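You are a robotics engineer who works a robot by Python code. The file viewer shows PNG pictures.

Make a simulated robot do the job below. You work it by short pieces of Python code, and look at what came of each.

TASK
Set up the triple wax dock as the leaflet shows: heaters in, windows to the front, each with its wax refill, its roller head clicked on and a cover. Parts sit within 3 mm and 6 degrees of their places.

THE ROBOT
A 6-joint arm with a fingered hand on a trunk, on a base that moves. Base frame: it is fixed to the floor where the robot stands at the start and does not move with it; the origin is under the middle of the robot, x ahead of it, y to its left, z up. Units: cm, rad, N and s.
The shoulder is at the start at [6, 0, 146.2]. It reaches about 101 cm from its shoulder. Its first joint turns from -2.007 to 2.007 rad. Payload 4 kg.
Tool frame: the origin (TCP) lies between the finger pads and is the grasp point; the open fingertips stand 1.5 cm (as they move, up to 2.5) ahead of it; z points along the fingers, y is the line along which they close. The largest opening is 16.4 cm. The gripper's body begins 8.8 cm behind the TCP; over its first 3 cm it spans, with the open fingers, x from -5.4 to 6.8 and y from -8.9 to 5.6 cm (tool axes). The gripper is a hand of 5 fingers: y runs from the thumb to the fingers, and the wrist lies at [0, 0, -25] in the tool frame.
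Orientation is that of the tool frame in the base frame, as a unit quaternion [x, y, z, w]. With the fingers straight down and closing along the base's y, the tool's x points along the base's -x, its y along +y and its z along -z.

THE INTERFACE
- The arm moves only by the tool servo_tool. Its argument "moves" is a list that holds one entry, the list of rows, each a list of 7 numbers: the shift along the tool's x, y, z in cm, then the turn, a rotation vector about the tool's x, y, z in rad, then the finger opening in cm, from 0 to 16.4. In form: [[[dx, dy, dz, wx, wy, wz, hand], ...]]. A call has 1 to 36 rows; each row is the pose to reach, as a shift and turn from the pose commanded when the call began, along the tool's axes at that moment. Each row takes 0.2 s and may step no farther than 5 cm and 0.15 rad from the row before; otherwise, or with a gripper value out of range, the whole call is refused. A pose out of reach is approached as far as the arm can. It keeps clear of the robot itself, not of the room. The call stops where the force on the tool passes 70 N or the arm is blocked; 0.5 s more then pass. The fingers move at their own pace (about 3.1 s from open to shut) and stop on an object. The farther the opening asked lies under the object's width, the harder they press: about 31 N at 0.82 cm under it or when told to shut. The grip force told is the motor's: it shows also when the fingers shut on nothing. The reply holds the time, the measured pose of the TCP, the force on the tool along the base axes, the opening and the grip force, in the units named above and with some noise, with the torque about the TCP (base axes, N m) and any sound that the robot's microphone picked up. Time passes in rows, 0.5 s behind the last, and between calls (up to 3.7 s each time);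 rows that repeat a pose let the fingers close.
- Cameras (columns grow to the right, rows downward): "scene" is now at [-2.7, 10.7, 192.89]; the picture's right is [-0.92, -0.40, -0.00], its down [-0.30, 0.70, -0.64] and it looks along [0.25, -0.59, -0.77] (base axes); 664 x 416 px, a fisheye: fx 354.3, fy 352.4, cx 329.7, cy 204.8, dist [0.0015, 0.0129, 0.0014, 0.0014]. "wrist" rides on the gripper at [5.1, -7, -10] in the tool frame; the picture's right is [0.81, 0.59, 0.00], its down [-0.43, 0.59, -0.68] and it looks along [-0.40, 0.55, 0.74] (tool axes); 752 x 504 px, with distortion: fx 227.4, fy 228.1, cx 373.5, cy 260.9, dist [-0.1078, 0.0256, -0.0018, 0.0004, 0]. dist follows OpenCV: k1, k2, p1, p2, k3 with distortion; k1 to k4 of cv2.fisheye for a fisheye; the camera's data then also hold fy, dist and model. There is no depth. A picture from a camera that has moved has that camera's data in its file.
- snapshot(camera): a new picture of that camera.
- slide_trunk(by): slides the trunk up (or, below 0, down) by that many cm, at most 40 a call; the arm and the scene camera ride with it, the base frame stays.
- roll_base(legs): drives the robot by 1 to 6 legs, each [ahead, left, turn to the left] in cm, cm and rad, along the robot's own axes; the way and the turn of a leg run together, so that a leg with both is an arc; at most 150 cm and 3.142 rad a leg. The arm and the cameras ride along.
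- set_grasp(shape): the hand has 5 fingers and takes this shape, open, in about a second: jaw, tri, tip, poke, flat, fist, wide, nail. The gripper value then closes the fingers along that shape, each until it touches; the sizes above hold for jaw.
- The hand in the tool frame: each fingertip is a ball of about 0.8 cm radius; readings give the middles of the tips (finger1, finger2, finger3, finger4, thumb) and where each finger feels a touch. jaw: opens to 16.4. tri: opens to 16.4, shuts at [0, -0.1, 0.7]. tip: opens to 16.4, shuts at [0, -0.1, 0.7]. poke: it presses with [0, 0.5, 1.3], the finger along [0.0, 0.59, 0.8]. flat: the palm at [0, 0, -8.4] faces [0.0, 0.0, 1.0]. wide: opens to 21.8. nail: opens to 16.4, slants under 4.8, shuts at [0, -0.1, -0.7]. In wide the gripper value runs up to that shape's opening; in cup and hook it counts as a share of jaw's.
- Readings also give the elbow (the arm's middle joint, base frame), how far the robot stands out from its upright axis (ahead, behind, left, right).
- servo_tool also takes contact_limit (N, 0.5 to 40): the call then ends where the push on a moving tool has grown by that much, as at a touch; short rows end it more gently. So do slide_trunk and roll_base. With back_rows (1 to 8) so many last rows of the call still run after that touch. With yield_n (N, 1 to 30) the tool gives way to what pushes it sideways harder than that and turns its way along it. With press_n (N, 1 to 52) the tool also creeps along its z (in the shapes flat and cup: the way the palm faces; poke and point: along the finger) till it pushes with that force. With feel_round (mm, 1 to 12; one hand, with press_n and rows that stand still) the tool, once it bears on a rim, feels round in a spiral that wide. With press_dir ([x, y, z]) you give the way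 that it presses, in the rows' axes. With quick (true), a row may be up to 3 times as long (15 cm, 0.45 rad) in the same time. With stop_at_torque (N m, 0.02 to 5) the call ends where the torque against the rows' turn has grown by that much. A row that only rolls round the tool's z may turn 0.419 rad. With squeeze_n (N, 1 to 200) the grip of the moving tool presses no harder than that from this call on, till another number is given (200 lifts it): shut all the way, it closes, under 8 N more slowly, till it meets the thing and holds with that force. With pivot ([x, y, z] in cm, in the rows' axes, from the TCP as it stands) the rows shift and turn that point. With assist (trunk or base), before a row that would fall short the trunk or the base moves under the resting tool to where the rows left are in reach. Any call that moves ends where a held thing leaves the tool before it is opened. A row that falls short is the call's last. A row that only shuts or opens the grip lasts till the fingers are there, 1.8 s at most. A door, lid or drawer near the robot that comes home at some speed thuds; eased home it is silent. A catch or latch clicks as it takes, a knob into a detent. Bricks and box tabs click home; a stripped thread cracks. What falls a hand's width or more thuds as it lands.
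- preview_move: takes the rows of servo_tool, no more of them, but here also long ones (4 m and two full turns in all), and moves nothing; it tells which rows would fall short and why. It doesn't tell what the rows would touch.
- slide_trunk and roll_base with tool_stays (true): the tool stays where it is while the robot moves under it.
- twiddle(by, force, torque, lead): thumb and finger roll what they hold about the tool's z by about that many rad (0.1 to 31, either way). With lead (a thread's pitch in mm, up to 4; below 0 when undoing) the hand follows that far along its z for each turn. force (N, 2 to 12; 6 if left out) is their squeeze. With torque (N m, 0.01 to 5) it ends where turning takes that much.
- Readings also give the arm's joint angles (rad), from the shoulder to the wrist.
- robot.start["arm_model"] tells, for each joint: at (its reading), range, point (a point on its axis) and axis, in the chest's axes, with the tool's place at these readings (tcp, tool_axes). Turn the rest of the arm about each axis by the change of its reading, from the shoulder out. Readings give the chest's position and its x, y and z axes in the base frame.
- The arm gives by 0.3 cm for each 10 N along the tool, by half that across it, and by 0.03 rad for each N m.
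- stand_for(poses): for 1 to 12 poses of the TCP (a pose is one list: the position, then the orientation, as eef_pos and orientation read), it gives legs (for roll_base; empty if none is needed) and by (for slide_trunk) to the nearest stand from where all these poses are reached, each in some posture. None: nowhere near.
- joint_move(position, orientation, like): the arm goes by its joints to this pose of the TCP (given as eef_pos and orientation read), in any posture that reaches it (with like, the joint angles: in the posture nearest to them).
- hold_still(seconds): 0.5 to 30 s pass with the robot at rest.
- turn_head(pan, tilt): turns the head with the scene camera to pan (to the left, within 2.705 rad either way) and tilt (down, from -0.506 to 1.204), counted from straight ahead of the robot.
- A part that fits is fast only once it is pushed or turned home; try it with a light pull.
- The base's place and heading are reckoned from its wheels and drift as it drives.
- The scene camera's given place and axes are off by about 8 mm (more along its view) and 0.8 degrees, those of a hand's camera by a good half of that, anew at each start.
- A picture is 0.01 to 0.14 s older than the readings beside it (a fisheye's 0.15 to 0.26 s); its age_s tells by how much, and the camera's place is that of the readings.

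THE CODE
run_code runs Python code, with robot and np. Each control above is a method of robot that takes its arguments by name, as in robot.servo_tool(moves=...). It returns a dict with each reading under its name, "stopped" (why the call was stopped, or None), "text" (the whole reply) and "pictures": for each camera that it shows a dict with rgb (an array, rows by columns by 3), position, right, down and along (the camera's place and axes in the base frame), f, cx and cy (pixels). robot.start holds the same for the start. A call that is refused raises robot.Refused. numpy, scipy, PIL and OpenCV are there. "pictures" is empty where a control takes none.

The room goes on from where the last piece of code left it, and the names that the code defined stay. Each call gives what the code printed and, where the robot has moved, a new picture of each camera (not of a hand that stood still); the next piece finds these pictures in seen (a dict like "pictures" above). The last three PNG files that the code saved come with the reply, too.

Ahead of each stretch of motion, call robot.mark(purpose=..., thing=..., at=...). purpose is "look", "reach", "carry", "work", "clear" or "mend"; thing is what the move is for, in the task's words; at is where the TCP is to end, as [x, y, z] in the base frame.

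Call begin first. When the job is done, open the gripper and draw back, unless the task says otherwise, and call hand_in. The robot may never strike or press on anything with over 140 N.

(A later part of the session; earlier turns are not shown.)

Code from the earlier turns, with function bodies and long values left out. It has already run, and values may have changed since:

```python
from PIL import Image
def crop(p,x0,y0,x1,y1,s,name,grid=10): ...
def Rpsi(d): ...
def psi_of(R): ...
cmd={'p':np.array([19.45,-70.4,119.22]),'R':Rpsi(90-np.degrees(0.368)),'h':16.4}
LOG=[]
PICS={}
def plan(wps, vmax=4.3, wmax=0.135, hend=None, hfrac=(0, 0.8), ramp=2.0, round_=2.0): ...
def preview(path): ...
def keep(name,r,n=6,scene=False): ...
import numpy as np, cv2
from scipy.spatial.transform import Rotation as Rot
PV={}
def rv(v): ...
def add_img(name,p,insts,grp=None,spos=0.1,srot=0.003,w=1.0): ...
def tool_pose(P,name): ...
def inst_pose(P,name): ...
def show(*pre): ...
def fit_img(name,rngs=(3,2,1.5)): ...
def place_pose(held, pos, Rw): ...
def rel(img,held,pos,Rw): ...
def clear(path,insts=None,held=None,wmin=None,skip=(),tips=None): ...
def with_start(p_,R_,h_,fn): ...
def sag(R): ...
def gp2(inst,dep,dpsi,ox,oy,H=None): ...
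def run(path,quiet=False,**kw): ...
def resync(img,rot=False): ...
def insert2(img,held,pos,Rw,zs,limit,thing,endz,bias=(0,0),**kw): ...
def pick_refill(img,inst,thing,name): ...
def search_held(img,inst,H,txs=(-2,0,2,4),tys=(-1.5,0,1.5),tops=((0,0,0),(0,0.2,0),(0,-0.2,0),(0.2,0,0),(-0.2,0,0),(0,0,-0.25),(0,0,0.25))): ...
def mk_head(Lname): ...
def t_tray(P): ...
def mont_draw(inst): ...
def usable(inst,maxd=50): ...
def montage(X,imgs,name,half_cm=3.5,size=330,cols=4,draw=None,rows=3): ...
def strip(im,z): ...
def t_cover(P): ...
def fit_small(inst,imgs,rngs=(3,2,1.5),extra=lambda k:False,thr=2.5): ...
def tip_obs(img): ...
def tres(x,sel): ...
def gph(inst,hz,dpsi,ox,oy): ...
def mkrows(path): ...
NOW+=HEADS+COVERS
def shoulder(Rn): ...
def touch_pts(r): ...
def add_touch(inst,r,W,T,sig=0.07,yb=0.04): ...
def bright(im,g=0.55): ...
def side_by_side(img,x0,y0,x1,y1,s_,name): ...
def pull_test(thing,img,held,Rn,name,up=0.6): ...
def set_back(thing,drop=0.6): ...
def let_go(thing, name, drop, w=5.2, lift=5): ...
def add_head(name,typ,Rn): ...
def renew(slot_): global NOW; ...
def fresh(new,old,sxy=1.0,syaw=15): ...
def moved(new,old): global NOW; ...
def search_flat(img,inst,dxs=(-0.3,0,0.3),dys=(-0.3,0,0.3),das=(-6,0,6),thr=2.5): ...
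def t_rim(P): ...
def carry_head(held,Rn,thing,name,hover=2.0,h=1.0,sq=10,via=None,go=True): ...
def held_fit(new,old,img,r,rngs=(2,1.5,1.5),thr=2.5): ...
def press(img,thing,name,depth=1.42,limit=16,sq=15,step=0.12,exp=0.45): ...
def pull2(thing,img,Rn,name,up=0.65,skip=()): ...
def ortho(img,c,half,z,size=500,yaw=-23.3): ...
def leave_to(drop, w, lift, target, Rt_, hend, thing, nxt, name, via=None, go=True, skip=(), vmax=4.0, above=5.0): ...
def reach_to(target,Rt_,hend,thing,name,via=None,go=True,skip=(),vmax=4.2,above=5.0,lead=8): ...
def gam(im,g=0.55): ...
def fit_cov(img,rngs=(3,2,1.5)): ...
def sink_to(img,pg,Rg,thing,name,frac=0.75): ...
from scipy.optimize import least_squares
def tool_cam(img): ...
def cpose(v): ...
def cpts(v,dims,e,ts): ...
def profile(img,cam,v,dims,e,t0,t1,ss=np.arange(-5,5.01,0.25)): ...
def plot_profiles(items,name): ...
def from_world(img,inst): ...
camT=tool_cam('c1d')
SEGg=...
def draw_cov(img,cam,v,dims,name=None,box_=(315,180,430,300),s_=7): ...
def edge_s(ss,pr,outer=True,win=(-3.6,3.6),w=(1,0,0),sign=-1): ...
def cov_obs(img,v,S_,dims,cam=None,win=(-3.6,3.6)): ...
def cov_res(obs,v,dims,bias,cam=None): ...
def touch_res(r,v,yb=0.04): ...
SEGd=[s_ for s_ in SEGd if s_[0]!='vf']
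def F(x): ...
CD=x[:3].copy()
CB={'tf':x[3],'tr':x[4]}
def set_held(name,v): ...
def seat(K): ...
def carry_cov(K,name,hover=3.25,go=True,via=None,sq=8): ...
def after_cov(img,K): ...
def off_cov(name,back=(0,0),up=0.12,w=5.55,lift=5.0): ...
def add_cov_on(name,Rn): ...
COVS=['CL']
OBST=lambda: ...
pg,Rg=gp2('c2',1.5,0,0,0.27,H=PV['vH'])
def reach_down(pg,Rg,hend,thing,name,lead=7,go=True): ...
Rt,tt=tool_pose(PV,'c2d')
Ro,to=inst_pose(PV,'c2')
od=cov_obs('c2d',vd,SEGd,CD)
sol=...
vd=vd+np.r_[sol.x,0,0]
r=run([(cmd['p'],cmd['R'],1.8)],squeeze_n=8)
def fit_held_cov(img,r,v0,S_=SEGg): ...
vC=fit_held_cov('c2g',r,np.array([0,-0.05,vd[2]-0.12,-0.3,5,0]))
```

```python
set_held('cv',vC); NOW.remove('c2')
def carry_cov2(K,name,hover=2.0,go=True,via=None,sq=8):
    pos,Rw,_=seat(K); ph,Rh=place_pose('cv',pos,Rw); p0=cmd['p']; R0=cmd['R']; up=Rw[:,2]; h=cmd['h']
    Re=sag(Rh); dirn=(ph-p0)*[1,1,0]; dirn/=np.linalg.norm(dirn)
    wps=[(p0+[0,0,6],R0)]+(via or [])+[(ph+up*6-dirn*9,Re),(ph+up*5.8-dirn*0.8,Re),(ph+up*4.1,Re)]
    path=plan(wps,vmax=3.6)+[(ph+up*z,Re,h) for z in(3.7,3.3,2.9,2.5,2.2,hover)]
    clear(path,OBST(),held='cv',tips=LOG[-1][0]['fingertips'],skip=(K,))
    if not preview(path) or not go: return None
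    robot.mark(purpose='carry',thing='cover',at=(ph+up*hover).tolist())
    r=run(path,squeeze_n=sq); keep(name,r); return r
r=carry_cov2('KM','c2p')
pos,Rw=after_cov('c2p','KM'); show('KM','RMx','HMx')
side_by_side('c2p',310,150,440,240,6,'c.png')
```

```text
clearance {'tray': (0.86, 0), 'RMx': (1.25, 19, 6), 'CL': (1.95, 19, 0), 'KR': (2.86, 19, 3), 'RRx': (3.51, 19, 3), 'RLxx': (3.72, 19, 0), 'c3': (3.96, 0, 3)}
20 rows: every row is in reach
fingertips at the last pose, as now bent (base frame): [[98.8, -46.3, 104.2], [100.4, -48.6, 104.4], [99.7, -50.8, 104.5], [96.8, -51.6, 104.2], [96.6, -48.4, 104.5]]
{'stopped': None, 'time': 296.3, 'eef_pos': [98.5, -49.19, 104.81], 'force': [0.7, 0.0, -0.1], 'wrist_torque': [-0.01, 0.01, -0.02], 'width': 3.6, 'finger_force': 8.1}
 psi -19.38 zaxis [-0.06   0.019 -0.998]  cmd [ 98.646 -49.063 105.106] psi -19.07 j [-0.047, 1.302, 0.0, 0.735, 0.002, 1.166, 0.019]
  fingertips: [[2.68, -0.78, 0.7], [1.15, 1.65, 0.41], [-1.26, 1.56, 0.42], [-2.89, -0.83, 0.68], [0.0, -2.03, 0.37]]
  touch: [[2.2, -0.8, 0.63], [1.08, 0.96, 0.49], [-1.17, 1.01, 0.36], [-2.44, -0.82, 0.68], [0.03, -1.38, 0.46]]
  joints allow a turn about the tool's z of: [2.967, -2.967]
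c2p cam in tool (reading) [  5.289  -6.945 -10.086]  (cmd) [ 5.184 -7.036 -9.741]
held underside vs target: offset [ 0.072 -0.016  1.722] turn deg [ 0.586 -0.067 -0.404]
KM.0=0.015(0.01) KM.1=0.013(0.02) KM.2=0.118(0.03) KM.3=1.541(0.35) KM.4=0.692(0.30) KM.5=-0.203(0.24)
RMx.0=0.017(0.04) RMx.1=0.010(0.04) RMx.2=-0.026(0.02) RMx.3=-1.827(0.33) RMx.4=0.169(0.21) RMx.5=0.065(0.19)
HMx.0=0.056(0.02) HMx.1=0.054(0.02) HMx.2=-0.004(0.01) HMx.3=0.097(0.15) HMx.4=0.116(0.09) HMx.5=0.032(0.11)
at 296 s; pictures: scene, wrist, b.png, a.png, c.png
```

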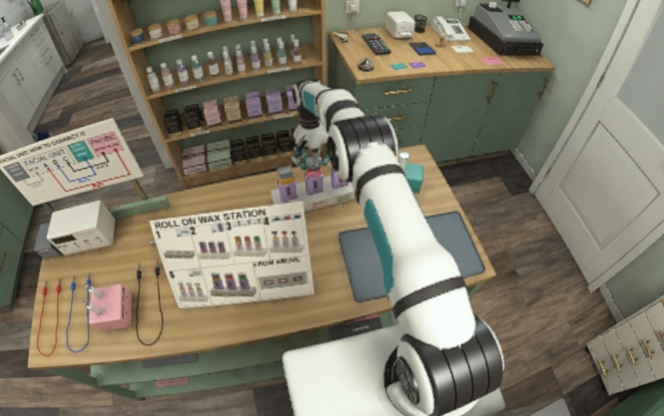

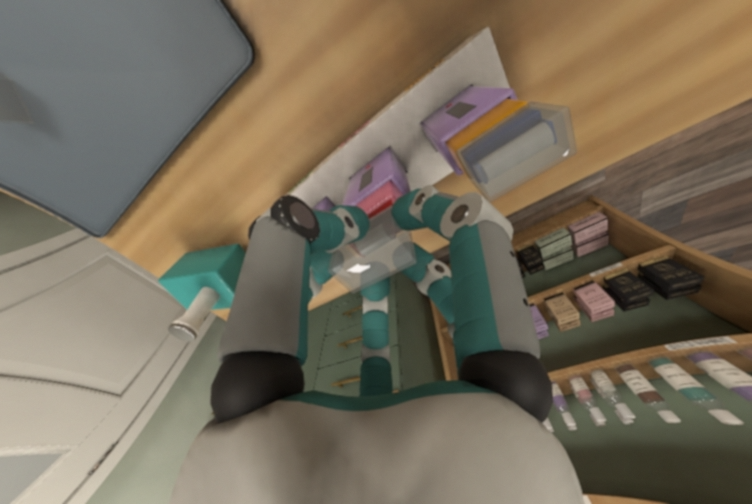

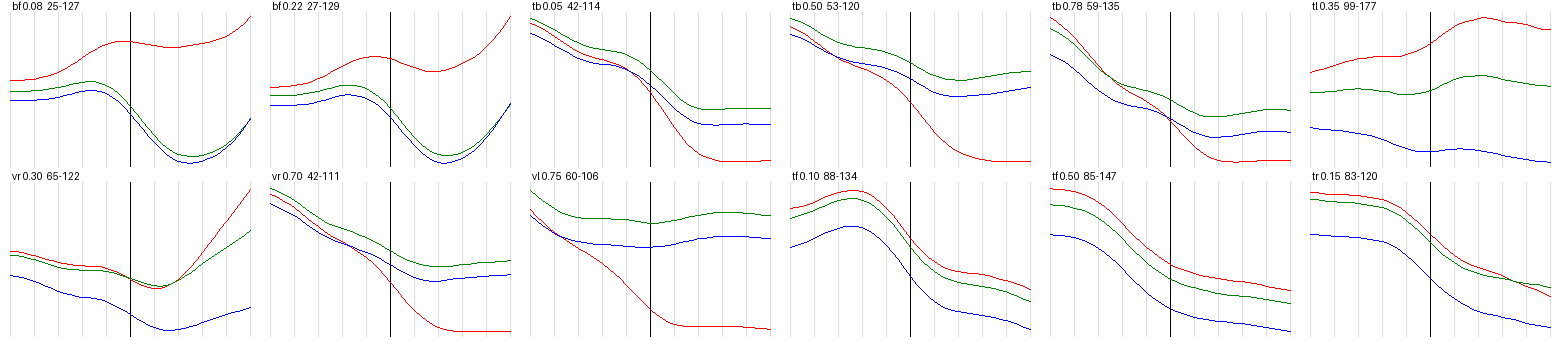

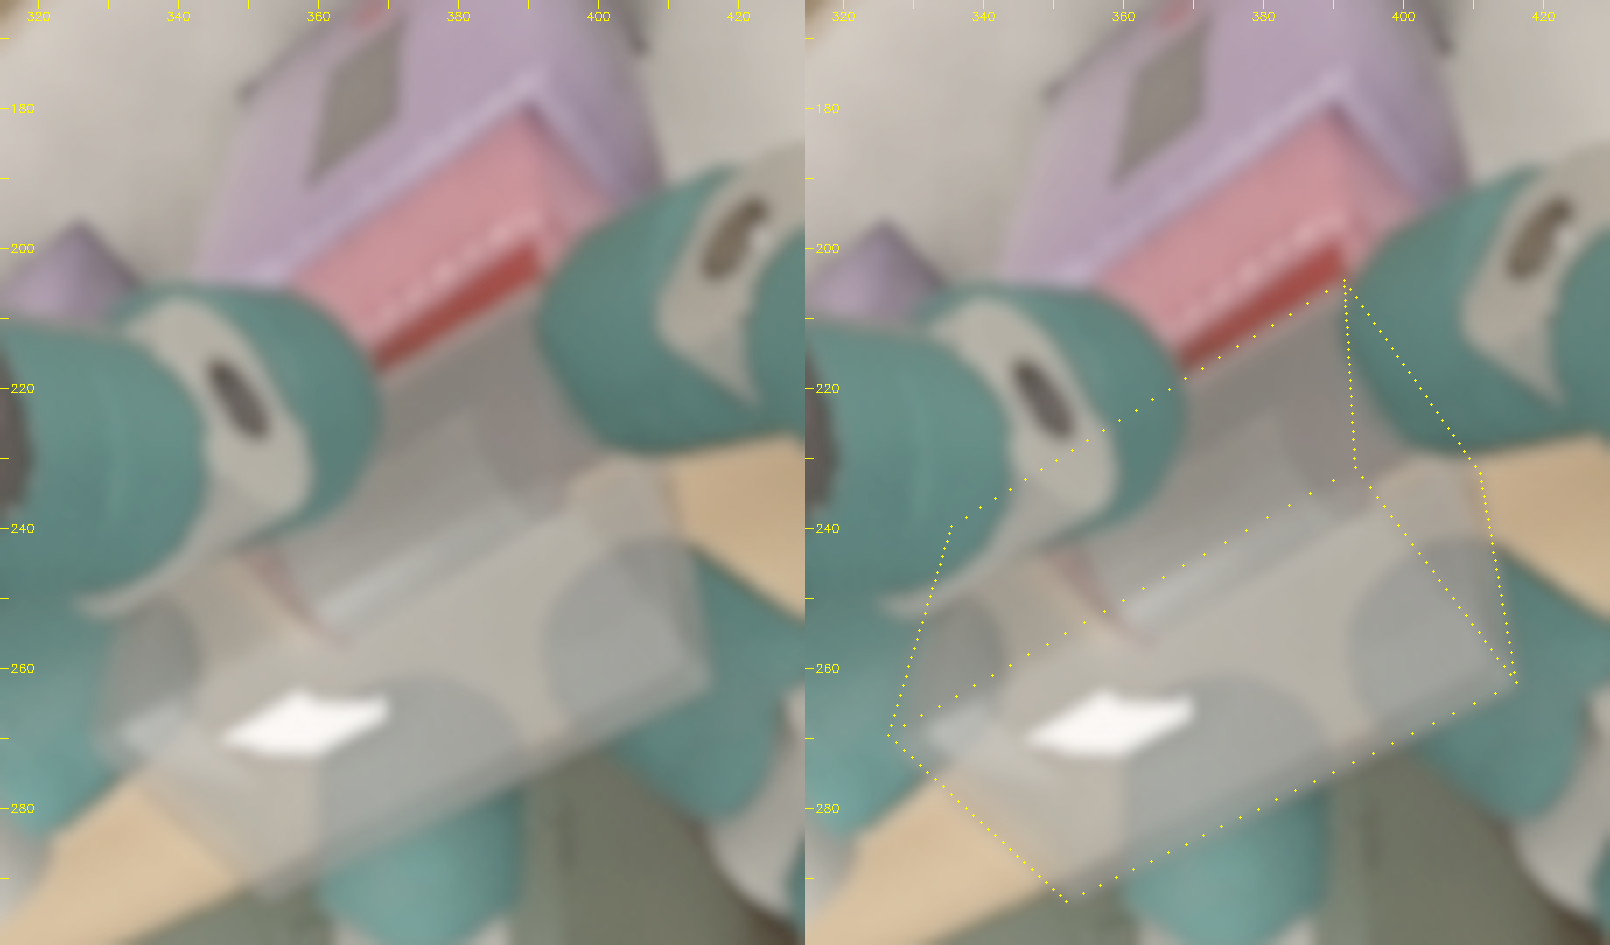

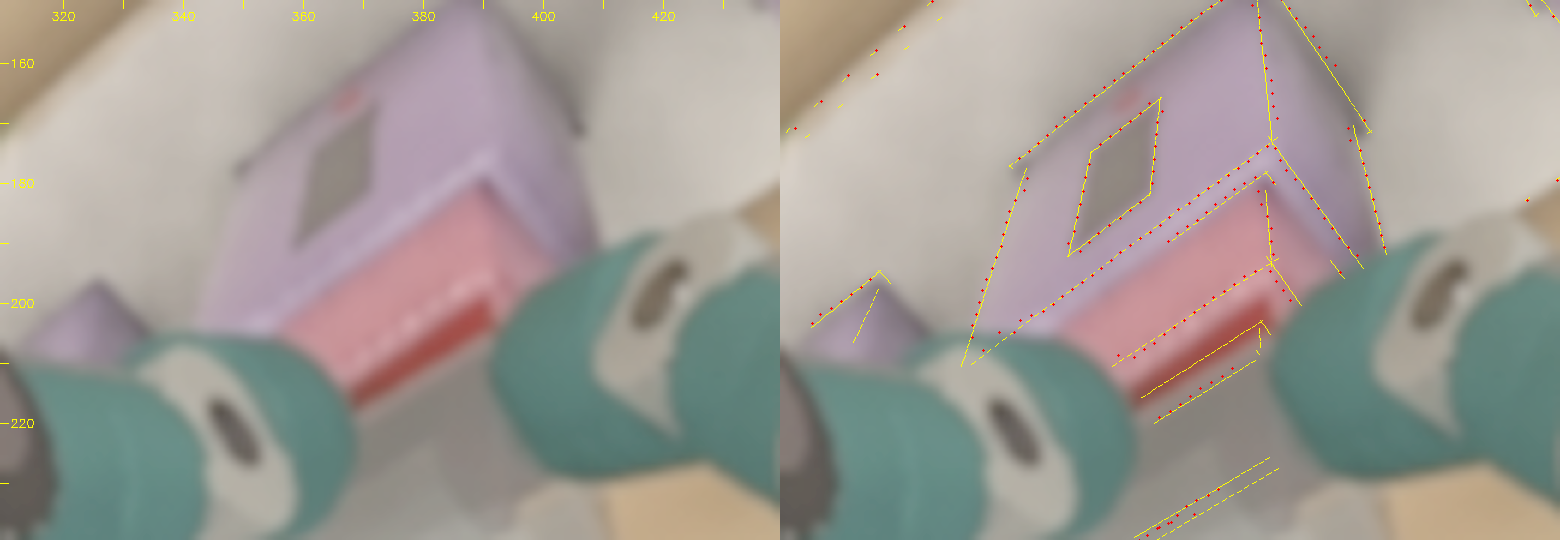

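```python
def cov_target(K,wk=0.75):
    pos,Rr,Rk=seat(K); return pos,Rr@Rot.from_rotvec([0,0,np.radians(PV[K+'.3']*wk)]).as_matrix()
pos,Rw=cov_target('KM'); rel('c2p','cv',pos,Rw)
r=insert2('c2p','cv',pos,Rw,[1.62,1.5,1.38,1.25,1.1,0.9,0.7,0.5,0.3,0.15,0.0,-0.15,-0.3,-0.45,-0.6],5,'cover',0.0)
keep('c2s',r); pos,Rw=after_cov('c2s','KM')
```

```text
held underside vs target: offset [ 0.071 -0.017  1.722] turn deg [ 0.585 -0.073 -1.56 ]
15 rows: every row is in reach
fingertips at the last pose, as now bent (base frame): [[98.7, -46.2, 101.9], [100.5, -48.5, 102.0], [99.8, -50.7, 102.0], [97.0, -51.6, 101.9], [96.7, -48.4, 102.3]]
{'stopped': "stopped in row 14: the force on the tool changed by as much as was asked; the commanded pose now lies on the row's line, as far along as the tool got", 'time': 299.6, 'eef_pos': [98.61, -49.17, 103.19], 'force': [-0.2, -0.5, 1.0], 'wrist_torque': [-0.02, -0.03, 0.0], 'width': 3.61, 'finger_force': 8.8}
 psi -17.50 zaxis [-0.069  0.024 -0.997]  cmd [ 98.61 -49.17 103.19] psi -17.50 j [-0.049, 1.36, 0.0, 0.668, 0.002, 1.185, -0.01]
  fingertips: [[2.82, -0.8, 0.75], [1.23, 1.65, 0.43], [-1.26, 1.56, 0.42], [-2.9, -0.76, 0.6], [0.0, -2.03, 0.37]]
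  touch: [[2.18, -0.76, 0.76], [1.16, 1.01, 0.37], [-1.2, 1.03, 0.48], [-2.39, -0.78, 0.61], [0.03, -1.4, 0.39]]
  joints allow a turn about the tool's z of: [2.967, -2.967]
  stopped in row 14: the force on the tool changed by as much as was asked; the commanded pose now lies on the row's line, as far along as the tool got
 sunk by -0.08
c2s cam in tool (reading) [ 5.302 -6.967 -9.999]  (cmd) [ 5.303 -7.009 -9.969]
held underside vs target: offset [-0.016  0.102  0.1  ] turn deg [-0.044  0.03   1.492]
at 300 s; pictures: scene, wrist, b.png, a.png
```

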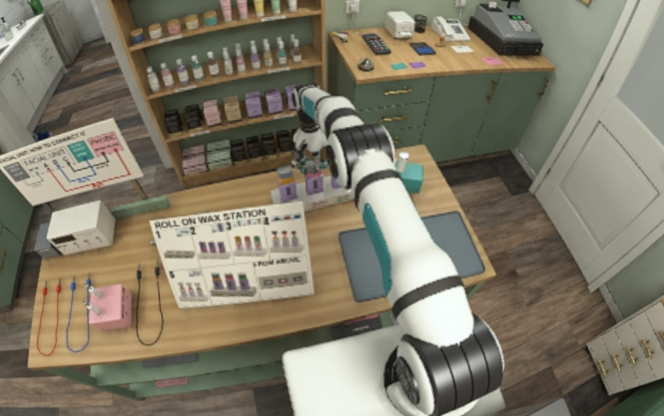

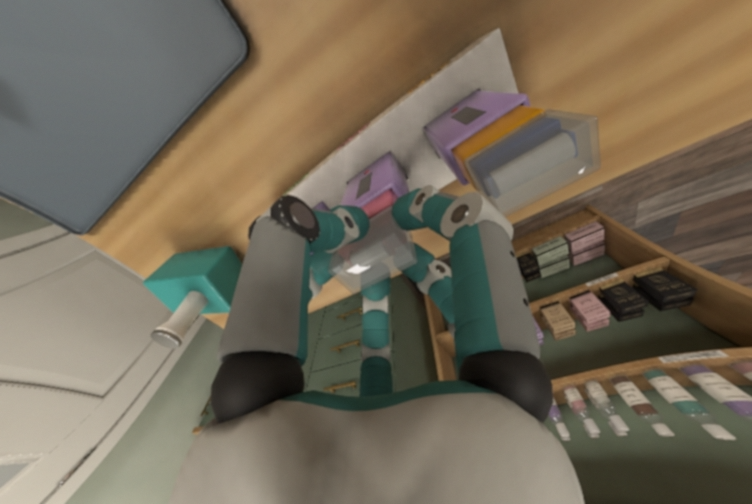

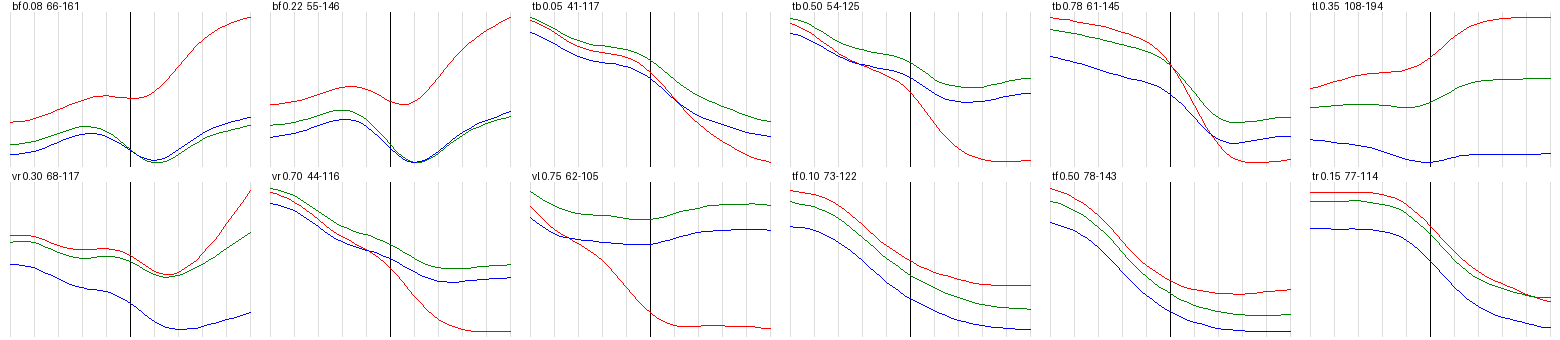

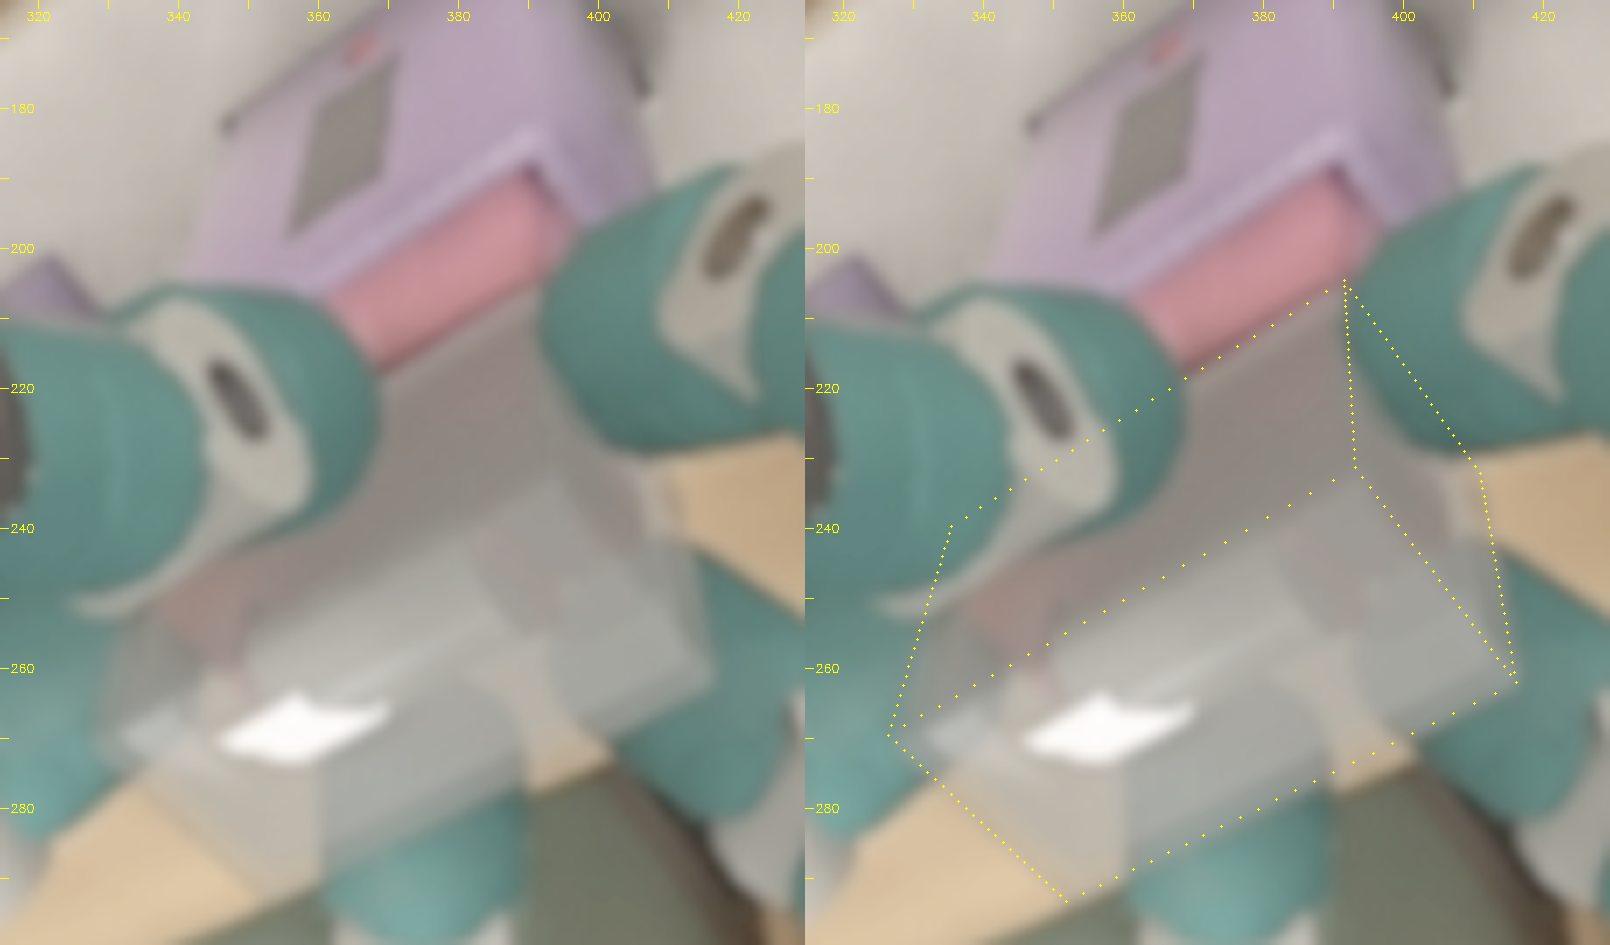

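```python
resync('c2s'); p0=cmd['p'].copy()
robot.mark(purpose='work',thing='cover',at=(p0+[0,0,-0.1]).tolist())
path=[(p0+[0,0,-z]-Rw[:,1]*0.12*z,cmd['R'],cmd['h']) for z in np.arange(0.15,1.6,0.15)]
r=run(path,contact_limit=22,squeeze_n=18); keep('c2c',r)
add_img('c2c',PICS['c2c'],[i for i in NOW if i not in('KM','RMx')]); fit_img('c2c',(3,1.5)); rel('c2c','cv',pos,Rw)
if r['stopped']: resync('c2c')
r=pull2('cover','c2c','RMx','c2t',up=0.5,skip=('KM',))
```

```text
{'stopped': "stopped in row 10: the force on the tool changed by as much as was asked; the commanded pose now lies on the row's line, as far along as the tool got", 'time': 302.4, 'eef_pos': [98.74, -48.99, 103.08], 'force': [-0.1, -0.2, 3.7], 'wrist_torque': [-0.02, 0.02, 0.03], 'width': 3.73, 'finger_force': 18.1}
 psi -17.59 zaxis [-0.064  0.02  -0.998]  cmd [ 98.74 -48.99 103.08] psi -17.50 j [-0.051, 1.358, 0.0, 0.672, 0.0, 1.178, -0.009]
  fingertips: [[2.7, -0.65, 0.57], [0.92, 1.6, 0.38], [-1.04, 1.47, 0.24], [-2.9, -0.76, 0.6], [-0.03, -1.93, 0.3]]
  touch: [[2.17, -0.69, 0.63], [0.98, 1.05, 0.59], [-1.03, 1.0, 0.59], [-2.41, -0.83, 0.6], [-0.02, -1.42, 0.31]]
  joints allow a turn about the tool's z of: [2.967, -2.967]
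  stopped in row 10: the force on the tool changed by as much as was asked; the commanded pose now lies on the row's line, as far along as the tool got
c2c cam in tool (reading) [ 5.034 -6.867 -9.973]  (cmd) [ 5.065 -6.959 -9.893]
held underside vs target: offset [-0.032  0.108 -0.032] turn deg [ 0.242 -0.039  1.461]
{'stopped': None, 'time': 304.0, 'eef_pos': [98.71, -49.0, 103.51], 'force': [1.0, 0.1, -0.3], 'wrist_torque': [-0.03, -0.03, -0.01], 'width': 3.73, 'finger_force': 18.0}
 psi -17.59 zaxis [-0.064  0.02  -0.998]  cmd [ 98.752 -49.062 103.572] psi -17.50 j [-0.049, 1.339, 0.0, 0.698, 0.0, 1.169, -0.01]
  mean force: [0.34, -0.19, 0.23]
  fingertips: [[2.7, -0.65, 0.57], [0.92, 1.6, 0.38], [-0.85, 1.46, 0.3], [-2.9, -0.76, 0.6], [-0.03, -1.93, 0.3]]
  touch: [[2.27, -0.67, 0.54], [1.0, 0.96, 0.64], [-1.08, 1.02, 0.56], [-2.38, -0.86, 0.69], [-0.01, -1.44, 0.25]]
  joints allow a turn about the tool's z of: [2.967, -2.967]
c2t cam in tool (reading) [ 4.975 -6.985 -9.975]  (cmd) [ 5.053 -7.131 -9.827]
 hand rose by [-0.09  0.02  0.42]
at 304 s; pictures: scene, wrist, a.png
```

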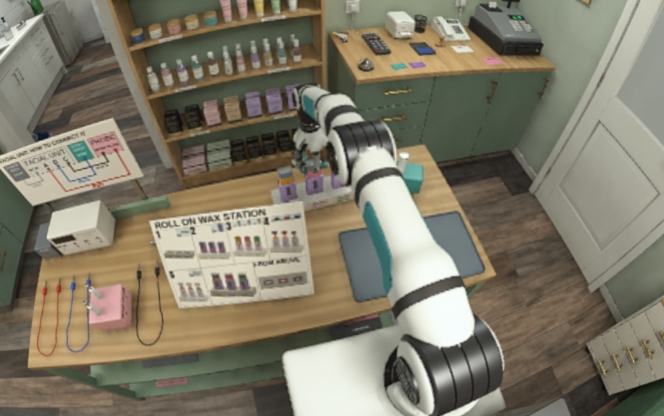

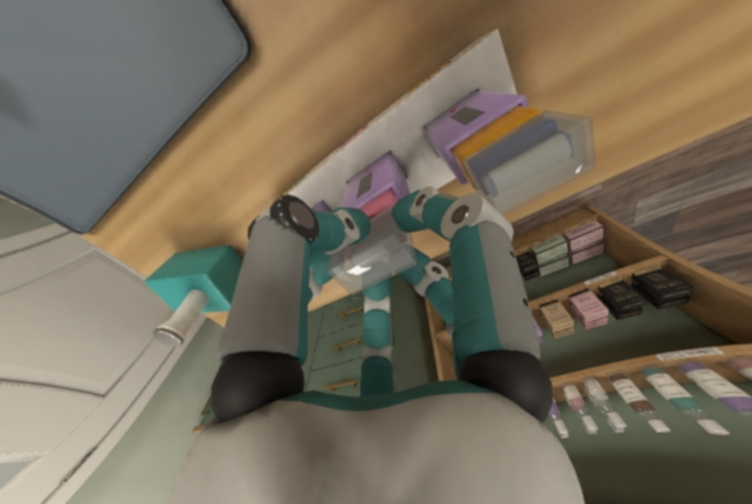

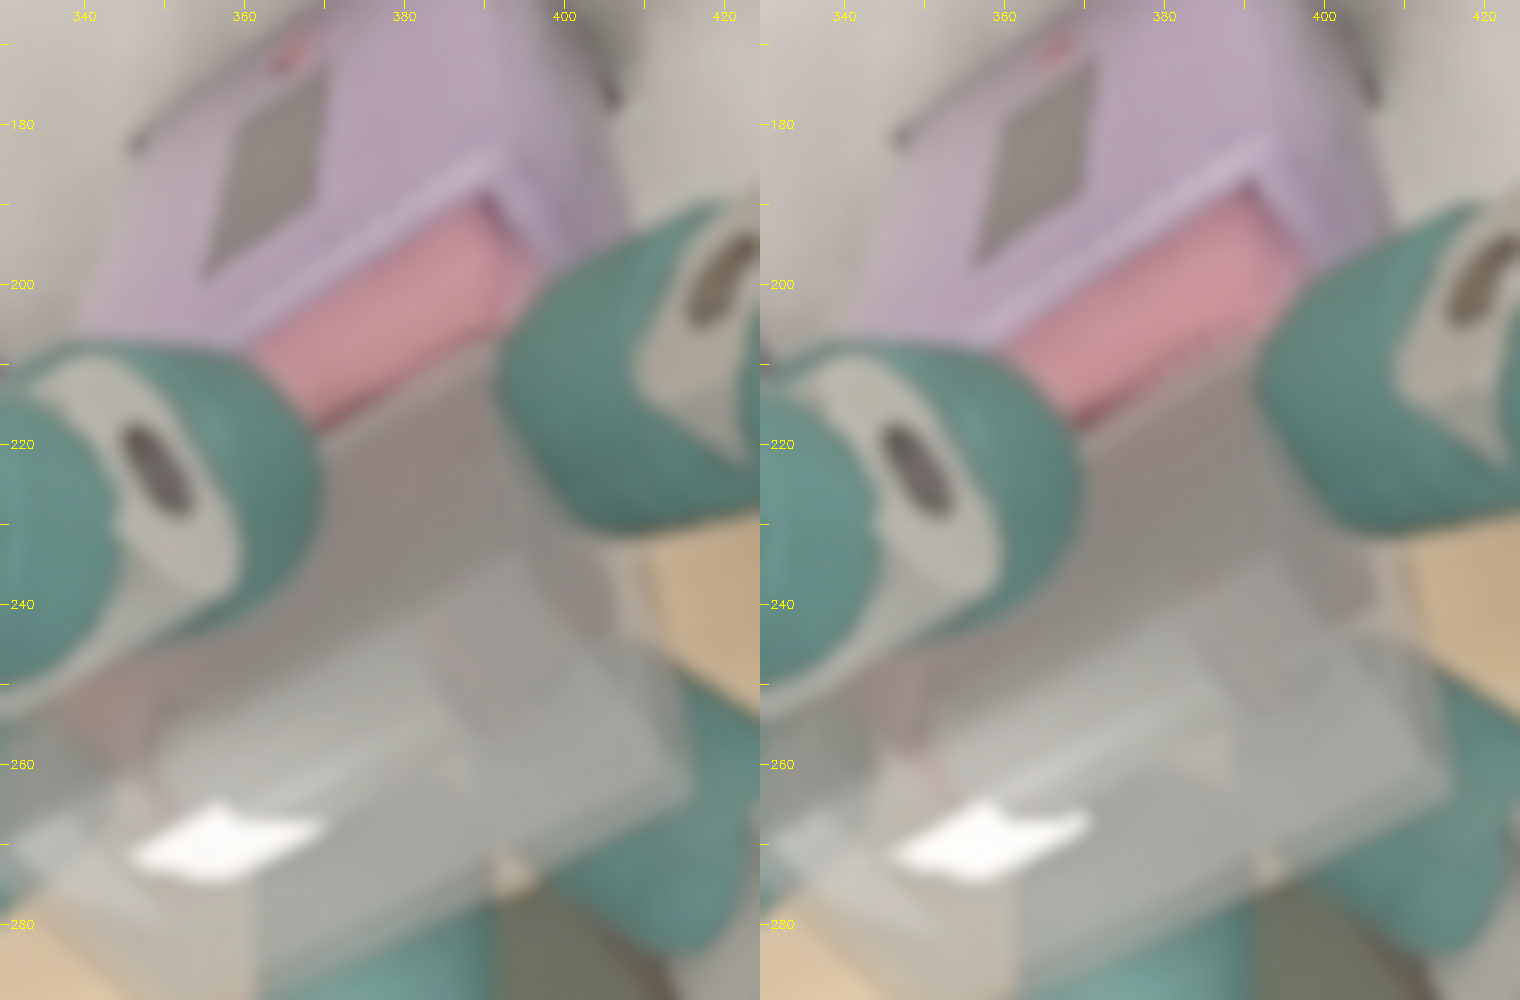

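```python
def down_off(name,drop,w=5.55,lift=5.0,back=(0,0)):
    p0=cmd['p'].copy(); R0=cmd['R']; p1=p0+[0,0,-drop]+Rw[:,0]*back[0]+Rw[:,1]*back[1]; h=cmd['h']
    robot.mark(purpose='clear',thing='cover',at=(p1+[0,0,lift]).tolist())
    path=[((p0+p1)/2,R0,h),(p1,R0,h),(p1,R0,h),(p1,R0,w)]
    path+=with_start(p1,R0,w,lambda:plan([(p1+[0,0,lift*0.65],R0),(p1+[0,0,lift],Rpsi(psi_of(R0)))],vmax=2.5))
    r=run(path); keep(name,r); return r
r=down_off('C2r',0.52,lift=5.4,back=(0,-0.05))
Hn,Rn=renew('M'); NOW.remove('KM')
add_img('C2r',PICS['C2r'],list(NOW)); fit_img('C2r',(3,2,1.5)); show(Hn,Rn)
add_cov_on('CM',Rn); COVS.append('CM')
v=from_world('C2r','CM'); v2=from_world('C2r','CL')
Image.fromarray(np.hstack([draw_cov('C2r',camT,v,CD,box_=(320,140,435,270)),draw_cov('C2r',camT,v2,CD,box_=(410,70,560,200))])).save('a.png')
```

```text
{'stopped': None, 'time': 307.0, 'eef_pos': [98.44, -48.96, 108.3], 'force': [0.2, 0.8, -0.1], 'wrist_torque': [-0.01, 0.01, 0.0], 'width': 5.69, 'finger_force': 0.0}
 psi -17.66 zaxis [ 0.008 -0.001 -1.   ]  cmd [ 98.705 -49.045 108.452] psi -17.50 j [-0.049, 1.154, 0.0, 0.923, 0.002, 1.054, -0.012]
  fingertips: [[3.34, -1.07, 0.58], [2.02, 2.93, 0.61], [-2.0, 2.85, 0.64], [-3.37, -1.09, 0.5], [0.06, -3.49, 0.62]]
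  joints allow a turn about the tool's z of: [2.967, -2.967]
C2r cam in tool (reading) [  5.113  -6.839 -10.071]  (cmd) [ 5.121 -7.188 -9.868]
HMxx.0=0.044(0.03) HMxx.1=0.041(0.03) HMxx.2=0.000(0.01) HMxx.3=-0.329(0.56) HMxx.4=-0.014(0.17) HMxx.5=0.001(0.17)
RMxx.0=-0.019(0.05) RMxx.1=-0.034(0.05) RMxx.2=-0.002(0.03) RMxx.3=0.104(0.85) RMxx.4=0.084(0.24) RMxx.5=-0.128(0.24)
at 307 s; pictures: scene, wrist, a.png
```

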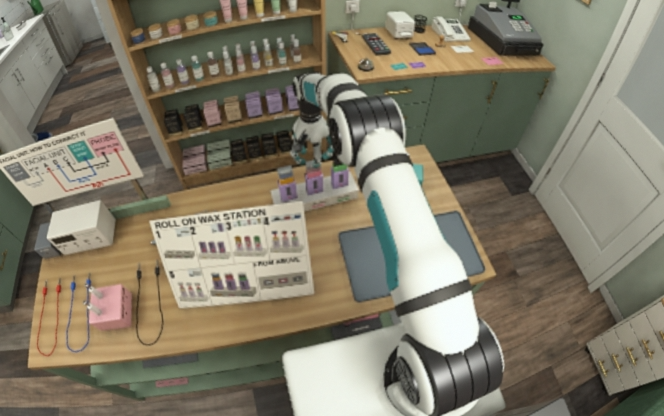

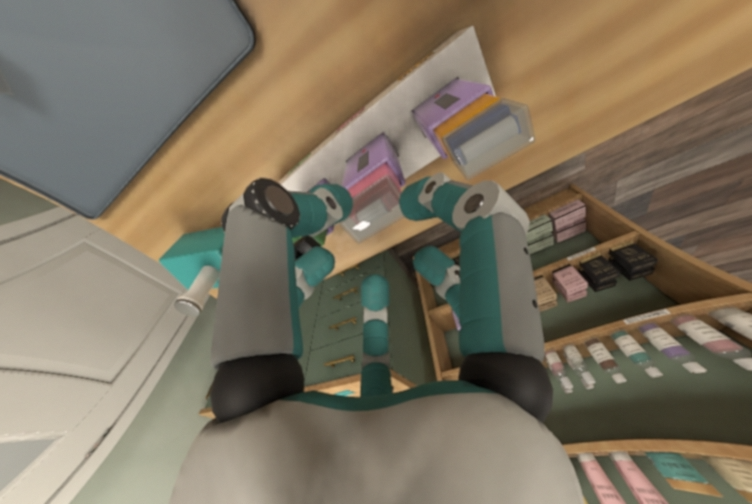

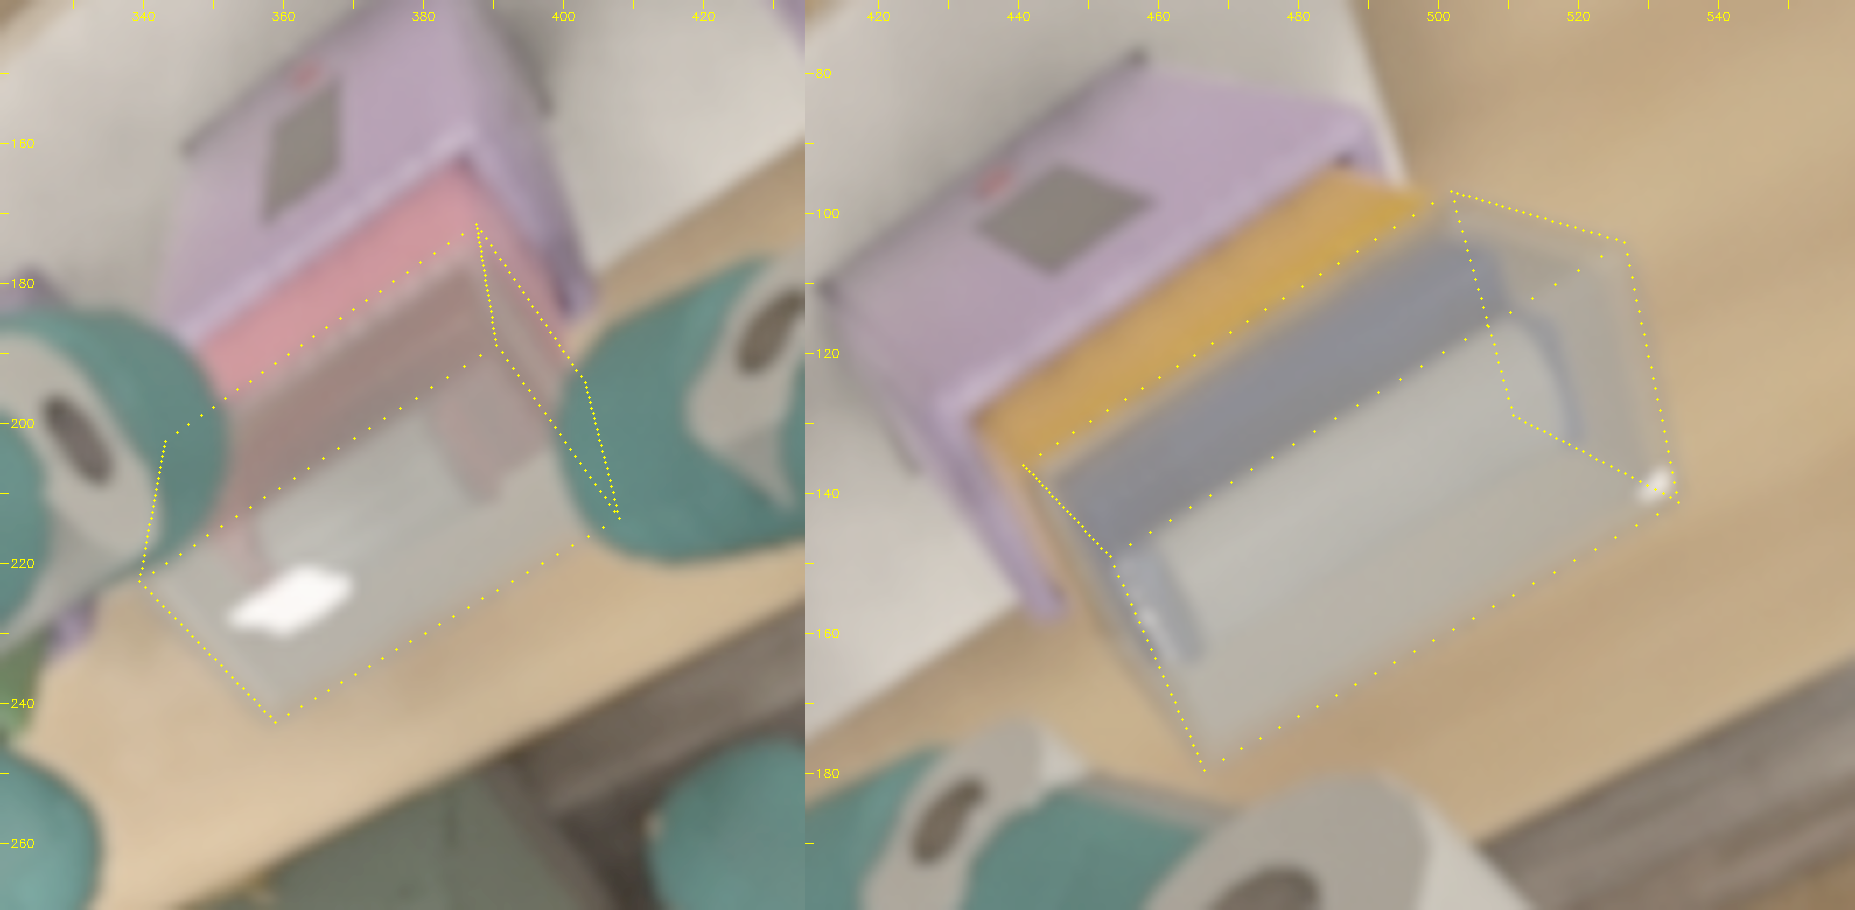

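```python
pg,Rg=gp2('c3',1.4,0,0,0.22,H=PV['vH']); print(pg)
r=reach_down(pg,Rg,5.55,'cover','c3d')
add_img('c3d',PICS['c3d'],list(NOW)); fit_cov('c3d'); show('c3.')
Rt,tt=tool_pose(PV,'c3d'); Ro,to=inst_pose(PV,'c3'); print((tt-to)@Ro, psi_of(Rt),Rt[:,2])
vd=from_world('c3d','c3'); od=cov_obs('c3d',vd,SEGd,CD); print([(o[0],round(o[4],2)) for o in od])
sol=least_squares(lambda x:np.r_[cov_res(od,vd+[x[0],x[1],x[2],x[3],0,0],CD,CB)/0.2,x/[0.1,0.1,0.05,1]],np.zeros(4),loss='soft_l1'); vd=vd+np.r_[sol.x,0,0]; print(vd,sol.fun.round(1))
draw_cov('c3d',camT,vd,CD,'a.png');
```

```text
[ 59.633 -66.949  88.794]
[[5.4, 2.5, 10.3], [2.4, 1.1, 8.3], [0.5, 0.3, 5.6], [0.0, 0.0, 4.0], [0.0, 0.0, 2.9]]
clearance {'c3': (0.31, 15, 0), 'tray': (0.73, 18), 'CM': (2.48, 2, 1), 'KR': (3.26, 2, 2)}
19 rows: every row is in reach
fingertips at the last pose, as now bent (base frame): [[58.5, -63.4, 87.8], [62.5, -64.8, 87.9], [62.4, -68.8, 87.9], [58.4, -70.2, 87.8], [56.1, -66.7, 87.8]]
{'stopped': None, 'time': 311.6, 'eef_pos': [59.57, -66.79, 88.57], 'force': [0.5, -0.1, 0.0], 'wrist_torque': [0.0, 0.01, -0.01], 'width': 5.69, 'finger_force': 0.1}
 psi -0.81 zaxis [ 0.006 -0.003 -1.   ]  cmd [ 59.713 -66.969  88.844] psi -0.78 j [0.578, 1.117, 0.0, 1.721, 0.009, 0.297, -0.937]
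  fingertips: [[3.34, -1.07, 0.58], [2.02, 2.93, 0.61], [-2.0, 2.85, 0.64], [-3.37, -1.09, 0.5], [0.06, -3.49, 0.62]]
  joints allow a turn about the tool's z of: [3.84, -2.094]
c3d cam in tool (reading) [ 4.954 -6.935 -9.973]  (cmd) [ 5.163 -7.133 -9.646]
c3.0=59.412(0.02) c3.1=-66.946(0.02) c3.3=-0.892(0.18)
[-0.084  0.185  1.954] -0.9591943971820344 [ 0.007 -0.006 -1.   ]
[('bf', np.float64(-0.35)), ('bf', np.float64(-0.16)), ('tb', np.float64(0.15)), ('tb', np.float64(0.25)), ('tl', np.float64(-0.38)), ('vr', np.float64(-0.26)), ('vl', np.float64(-0.03)), ('br', np.float64(-0.06)), ('tf', np.float64(-1.18)), ('tf', np.float64(-0.41)), ('tr', np.float64(-0.89))]
[-0.096 -0.166  1.981 -0.287 -0.382  0.335] [ 0.1  0.  -0.3  1.4 -2.1 -0.2  0.2  0.9 -1.1  1.9 -2.9 -0.2  0.3  0.5 -0.4]
at 312 s; pictures: scene, wrist, a.png
```

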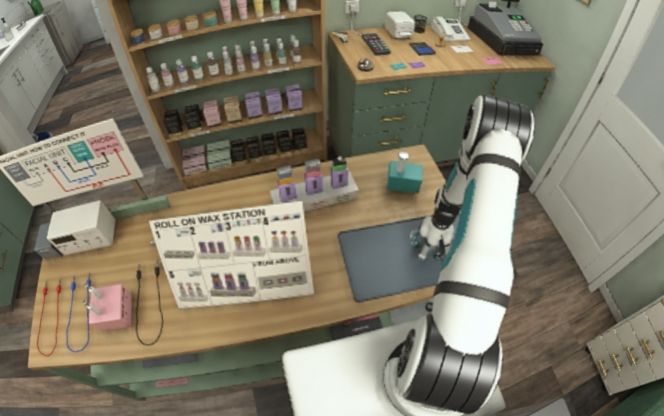

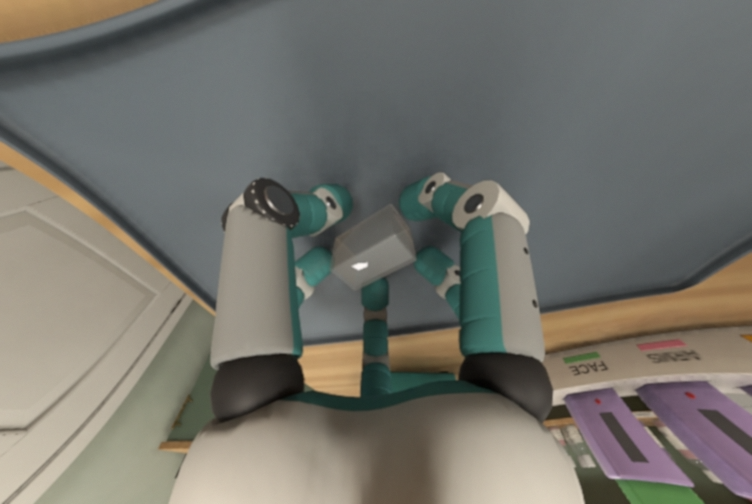

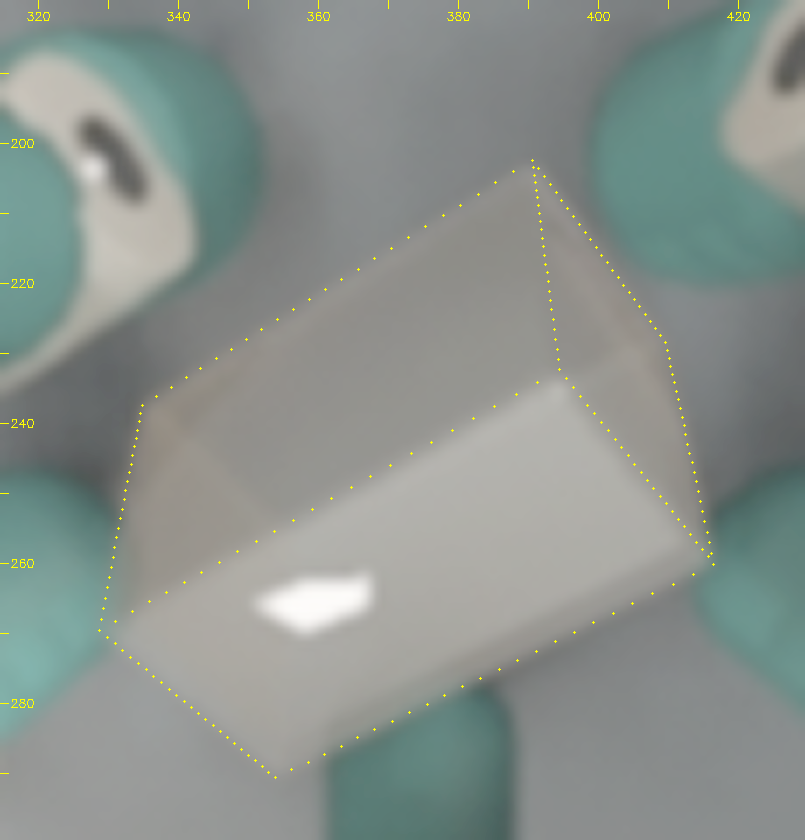

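```python
pc=cmd['p']+Ro[:,1]*0.17
robot.mark(purpose='reach',thing='cover',at=(tt+Ro[:,1]*0.17).tolist())
r=run([(pc,cmd['R'],cmd['h']),(pc,cmd['R'],1.8)],squeeze_n=8); p=keep('c3g',r)
vC=fit_held_cov('c3g',r,np.array([-0.05,-0.05,vd[2]-0.11,-0.3,5,0]))
```

```text
{'stopped': None, 'time': 313.4, 'eef_pos': [59.64, -66.82, 88.43], 'force': [0.3, 0.6, 0.1], 'wrist_torque': [-0.01, -0.02, 0.0], 'width': 3.81, 'finger_force': 7.6}
 psi -0.81 zaxis [ 0.006 -0.003 -1.   ]  cmd [ 59.883 -66.972  88.844] psi -0.78 j [0.576, 1.117, 0.0, 1.719, 0.009, 0.298, -0.934]
  fingertips: [[2.86, -0.77, 0.64], [1.22, 1.7, 0.41], [-1.11, 1.61, 0.45], [-2.84, -0.78, 0.58], [-0.07, -2.15, 0.4]]
  touch: [[2.33, -0.73, 0.72], [1.17, 0.93, 0.47], [-1.08, 0.98, 0.4], [-2.31, -0.84, 0.68], [0.02, -1.39, 0.32]]
  joints allow a turn about the tool's z of: [3.84, -2.094]
c3g cam in tool (reading) [  5.094  -6.906 -10.014]  (cmd) [ 5.275 -7.205 -9.546]
[ 0.03 -0.05  1.89 -0.58  4.27  0.18] [0.02 0.02 0.03 0.37 0.28 0.35] [-0.2  0.1 -0.3 -0.1  1.4 -1.   0.3 -0.4  1.3 -0.5  0.1  0.1  0.4 -0.2 -0.8  0.3 -0.   0.1 -0.1 -0.1  0.1]
at 313 s; pictures: scene, wrist, b.png, a.png
```

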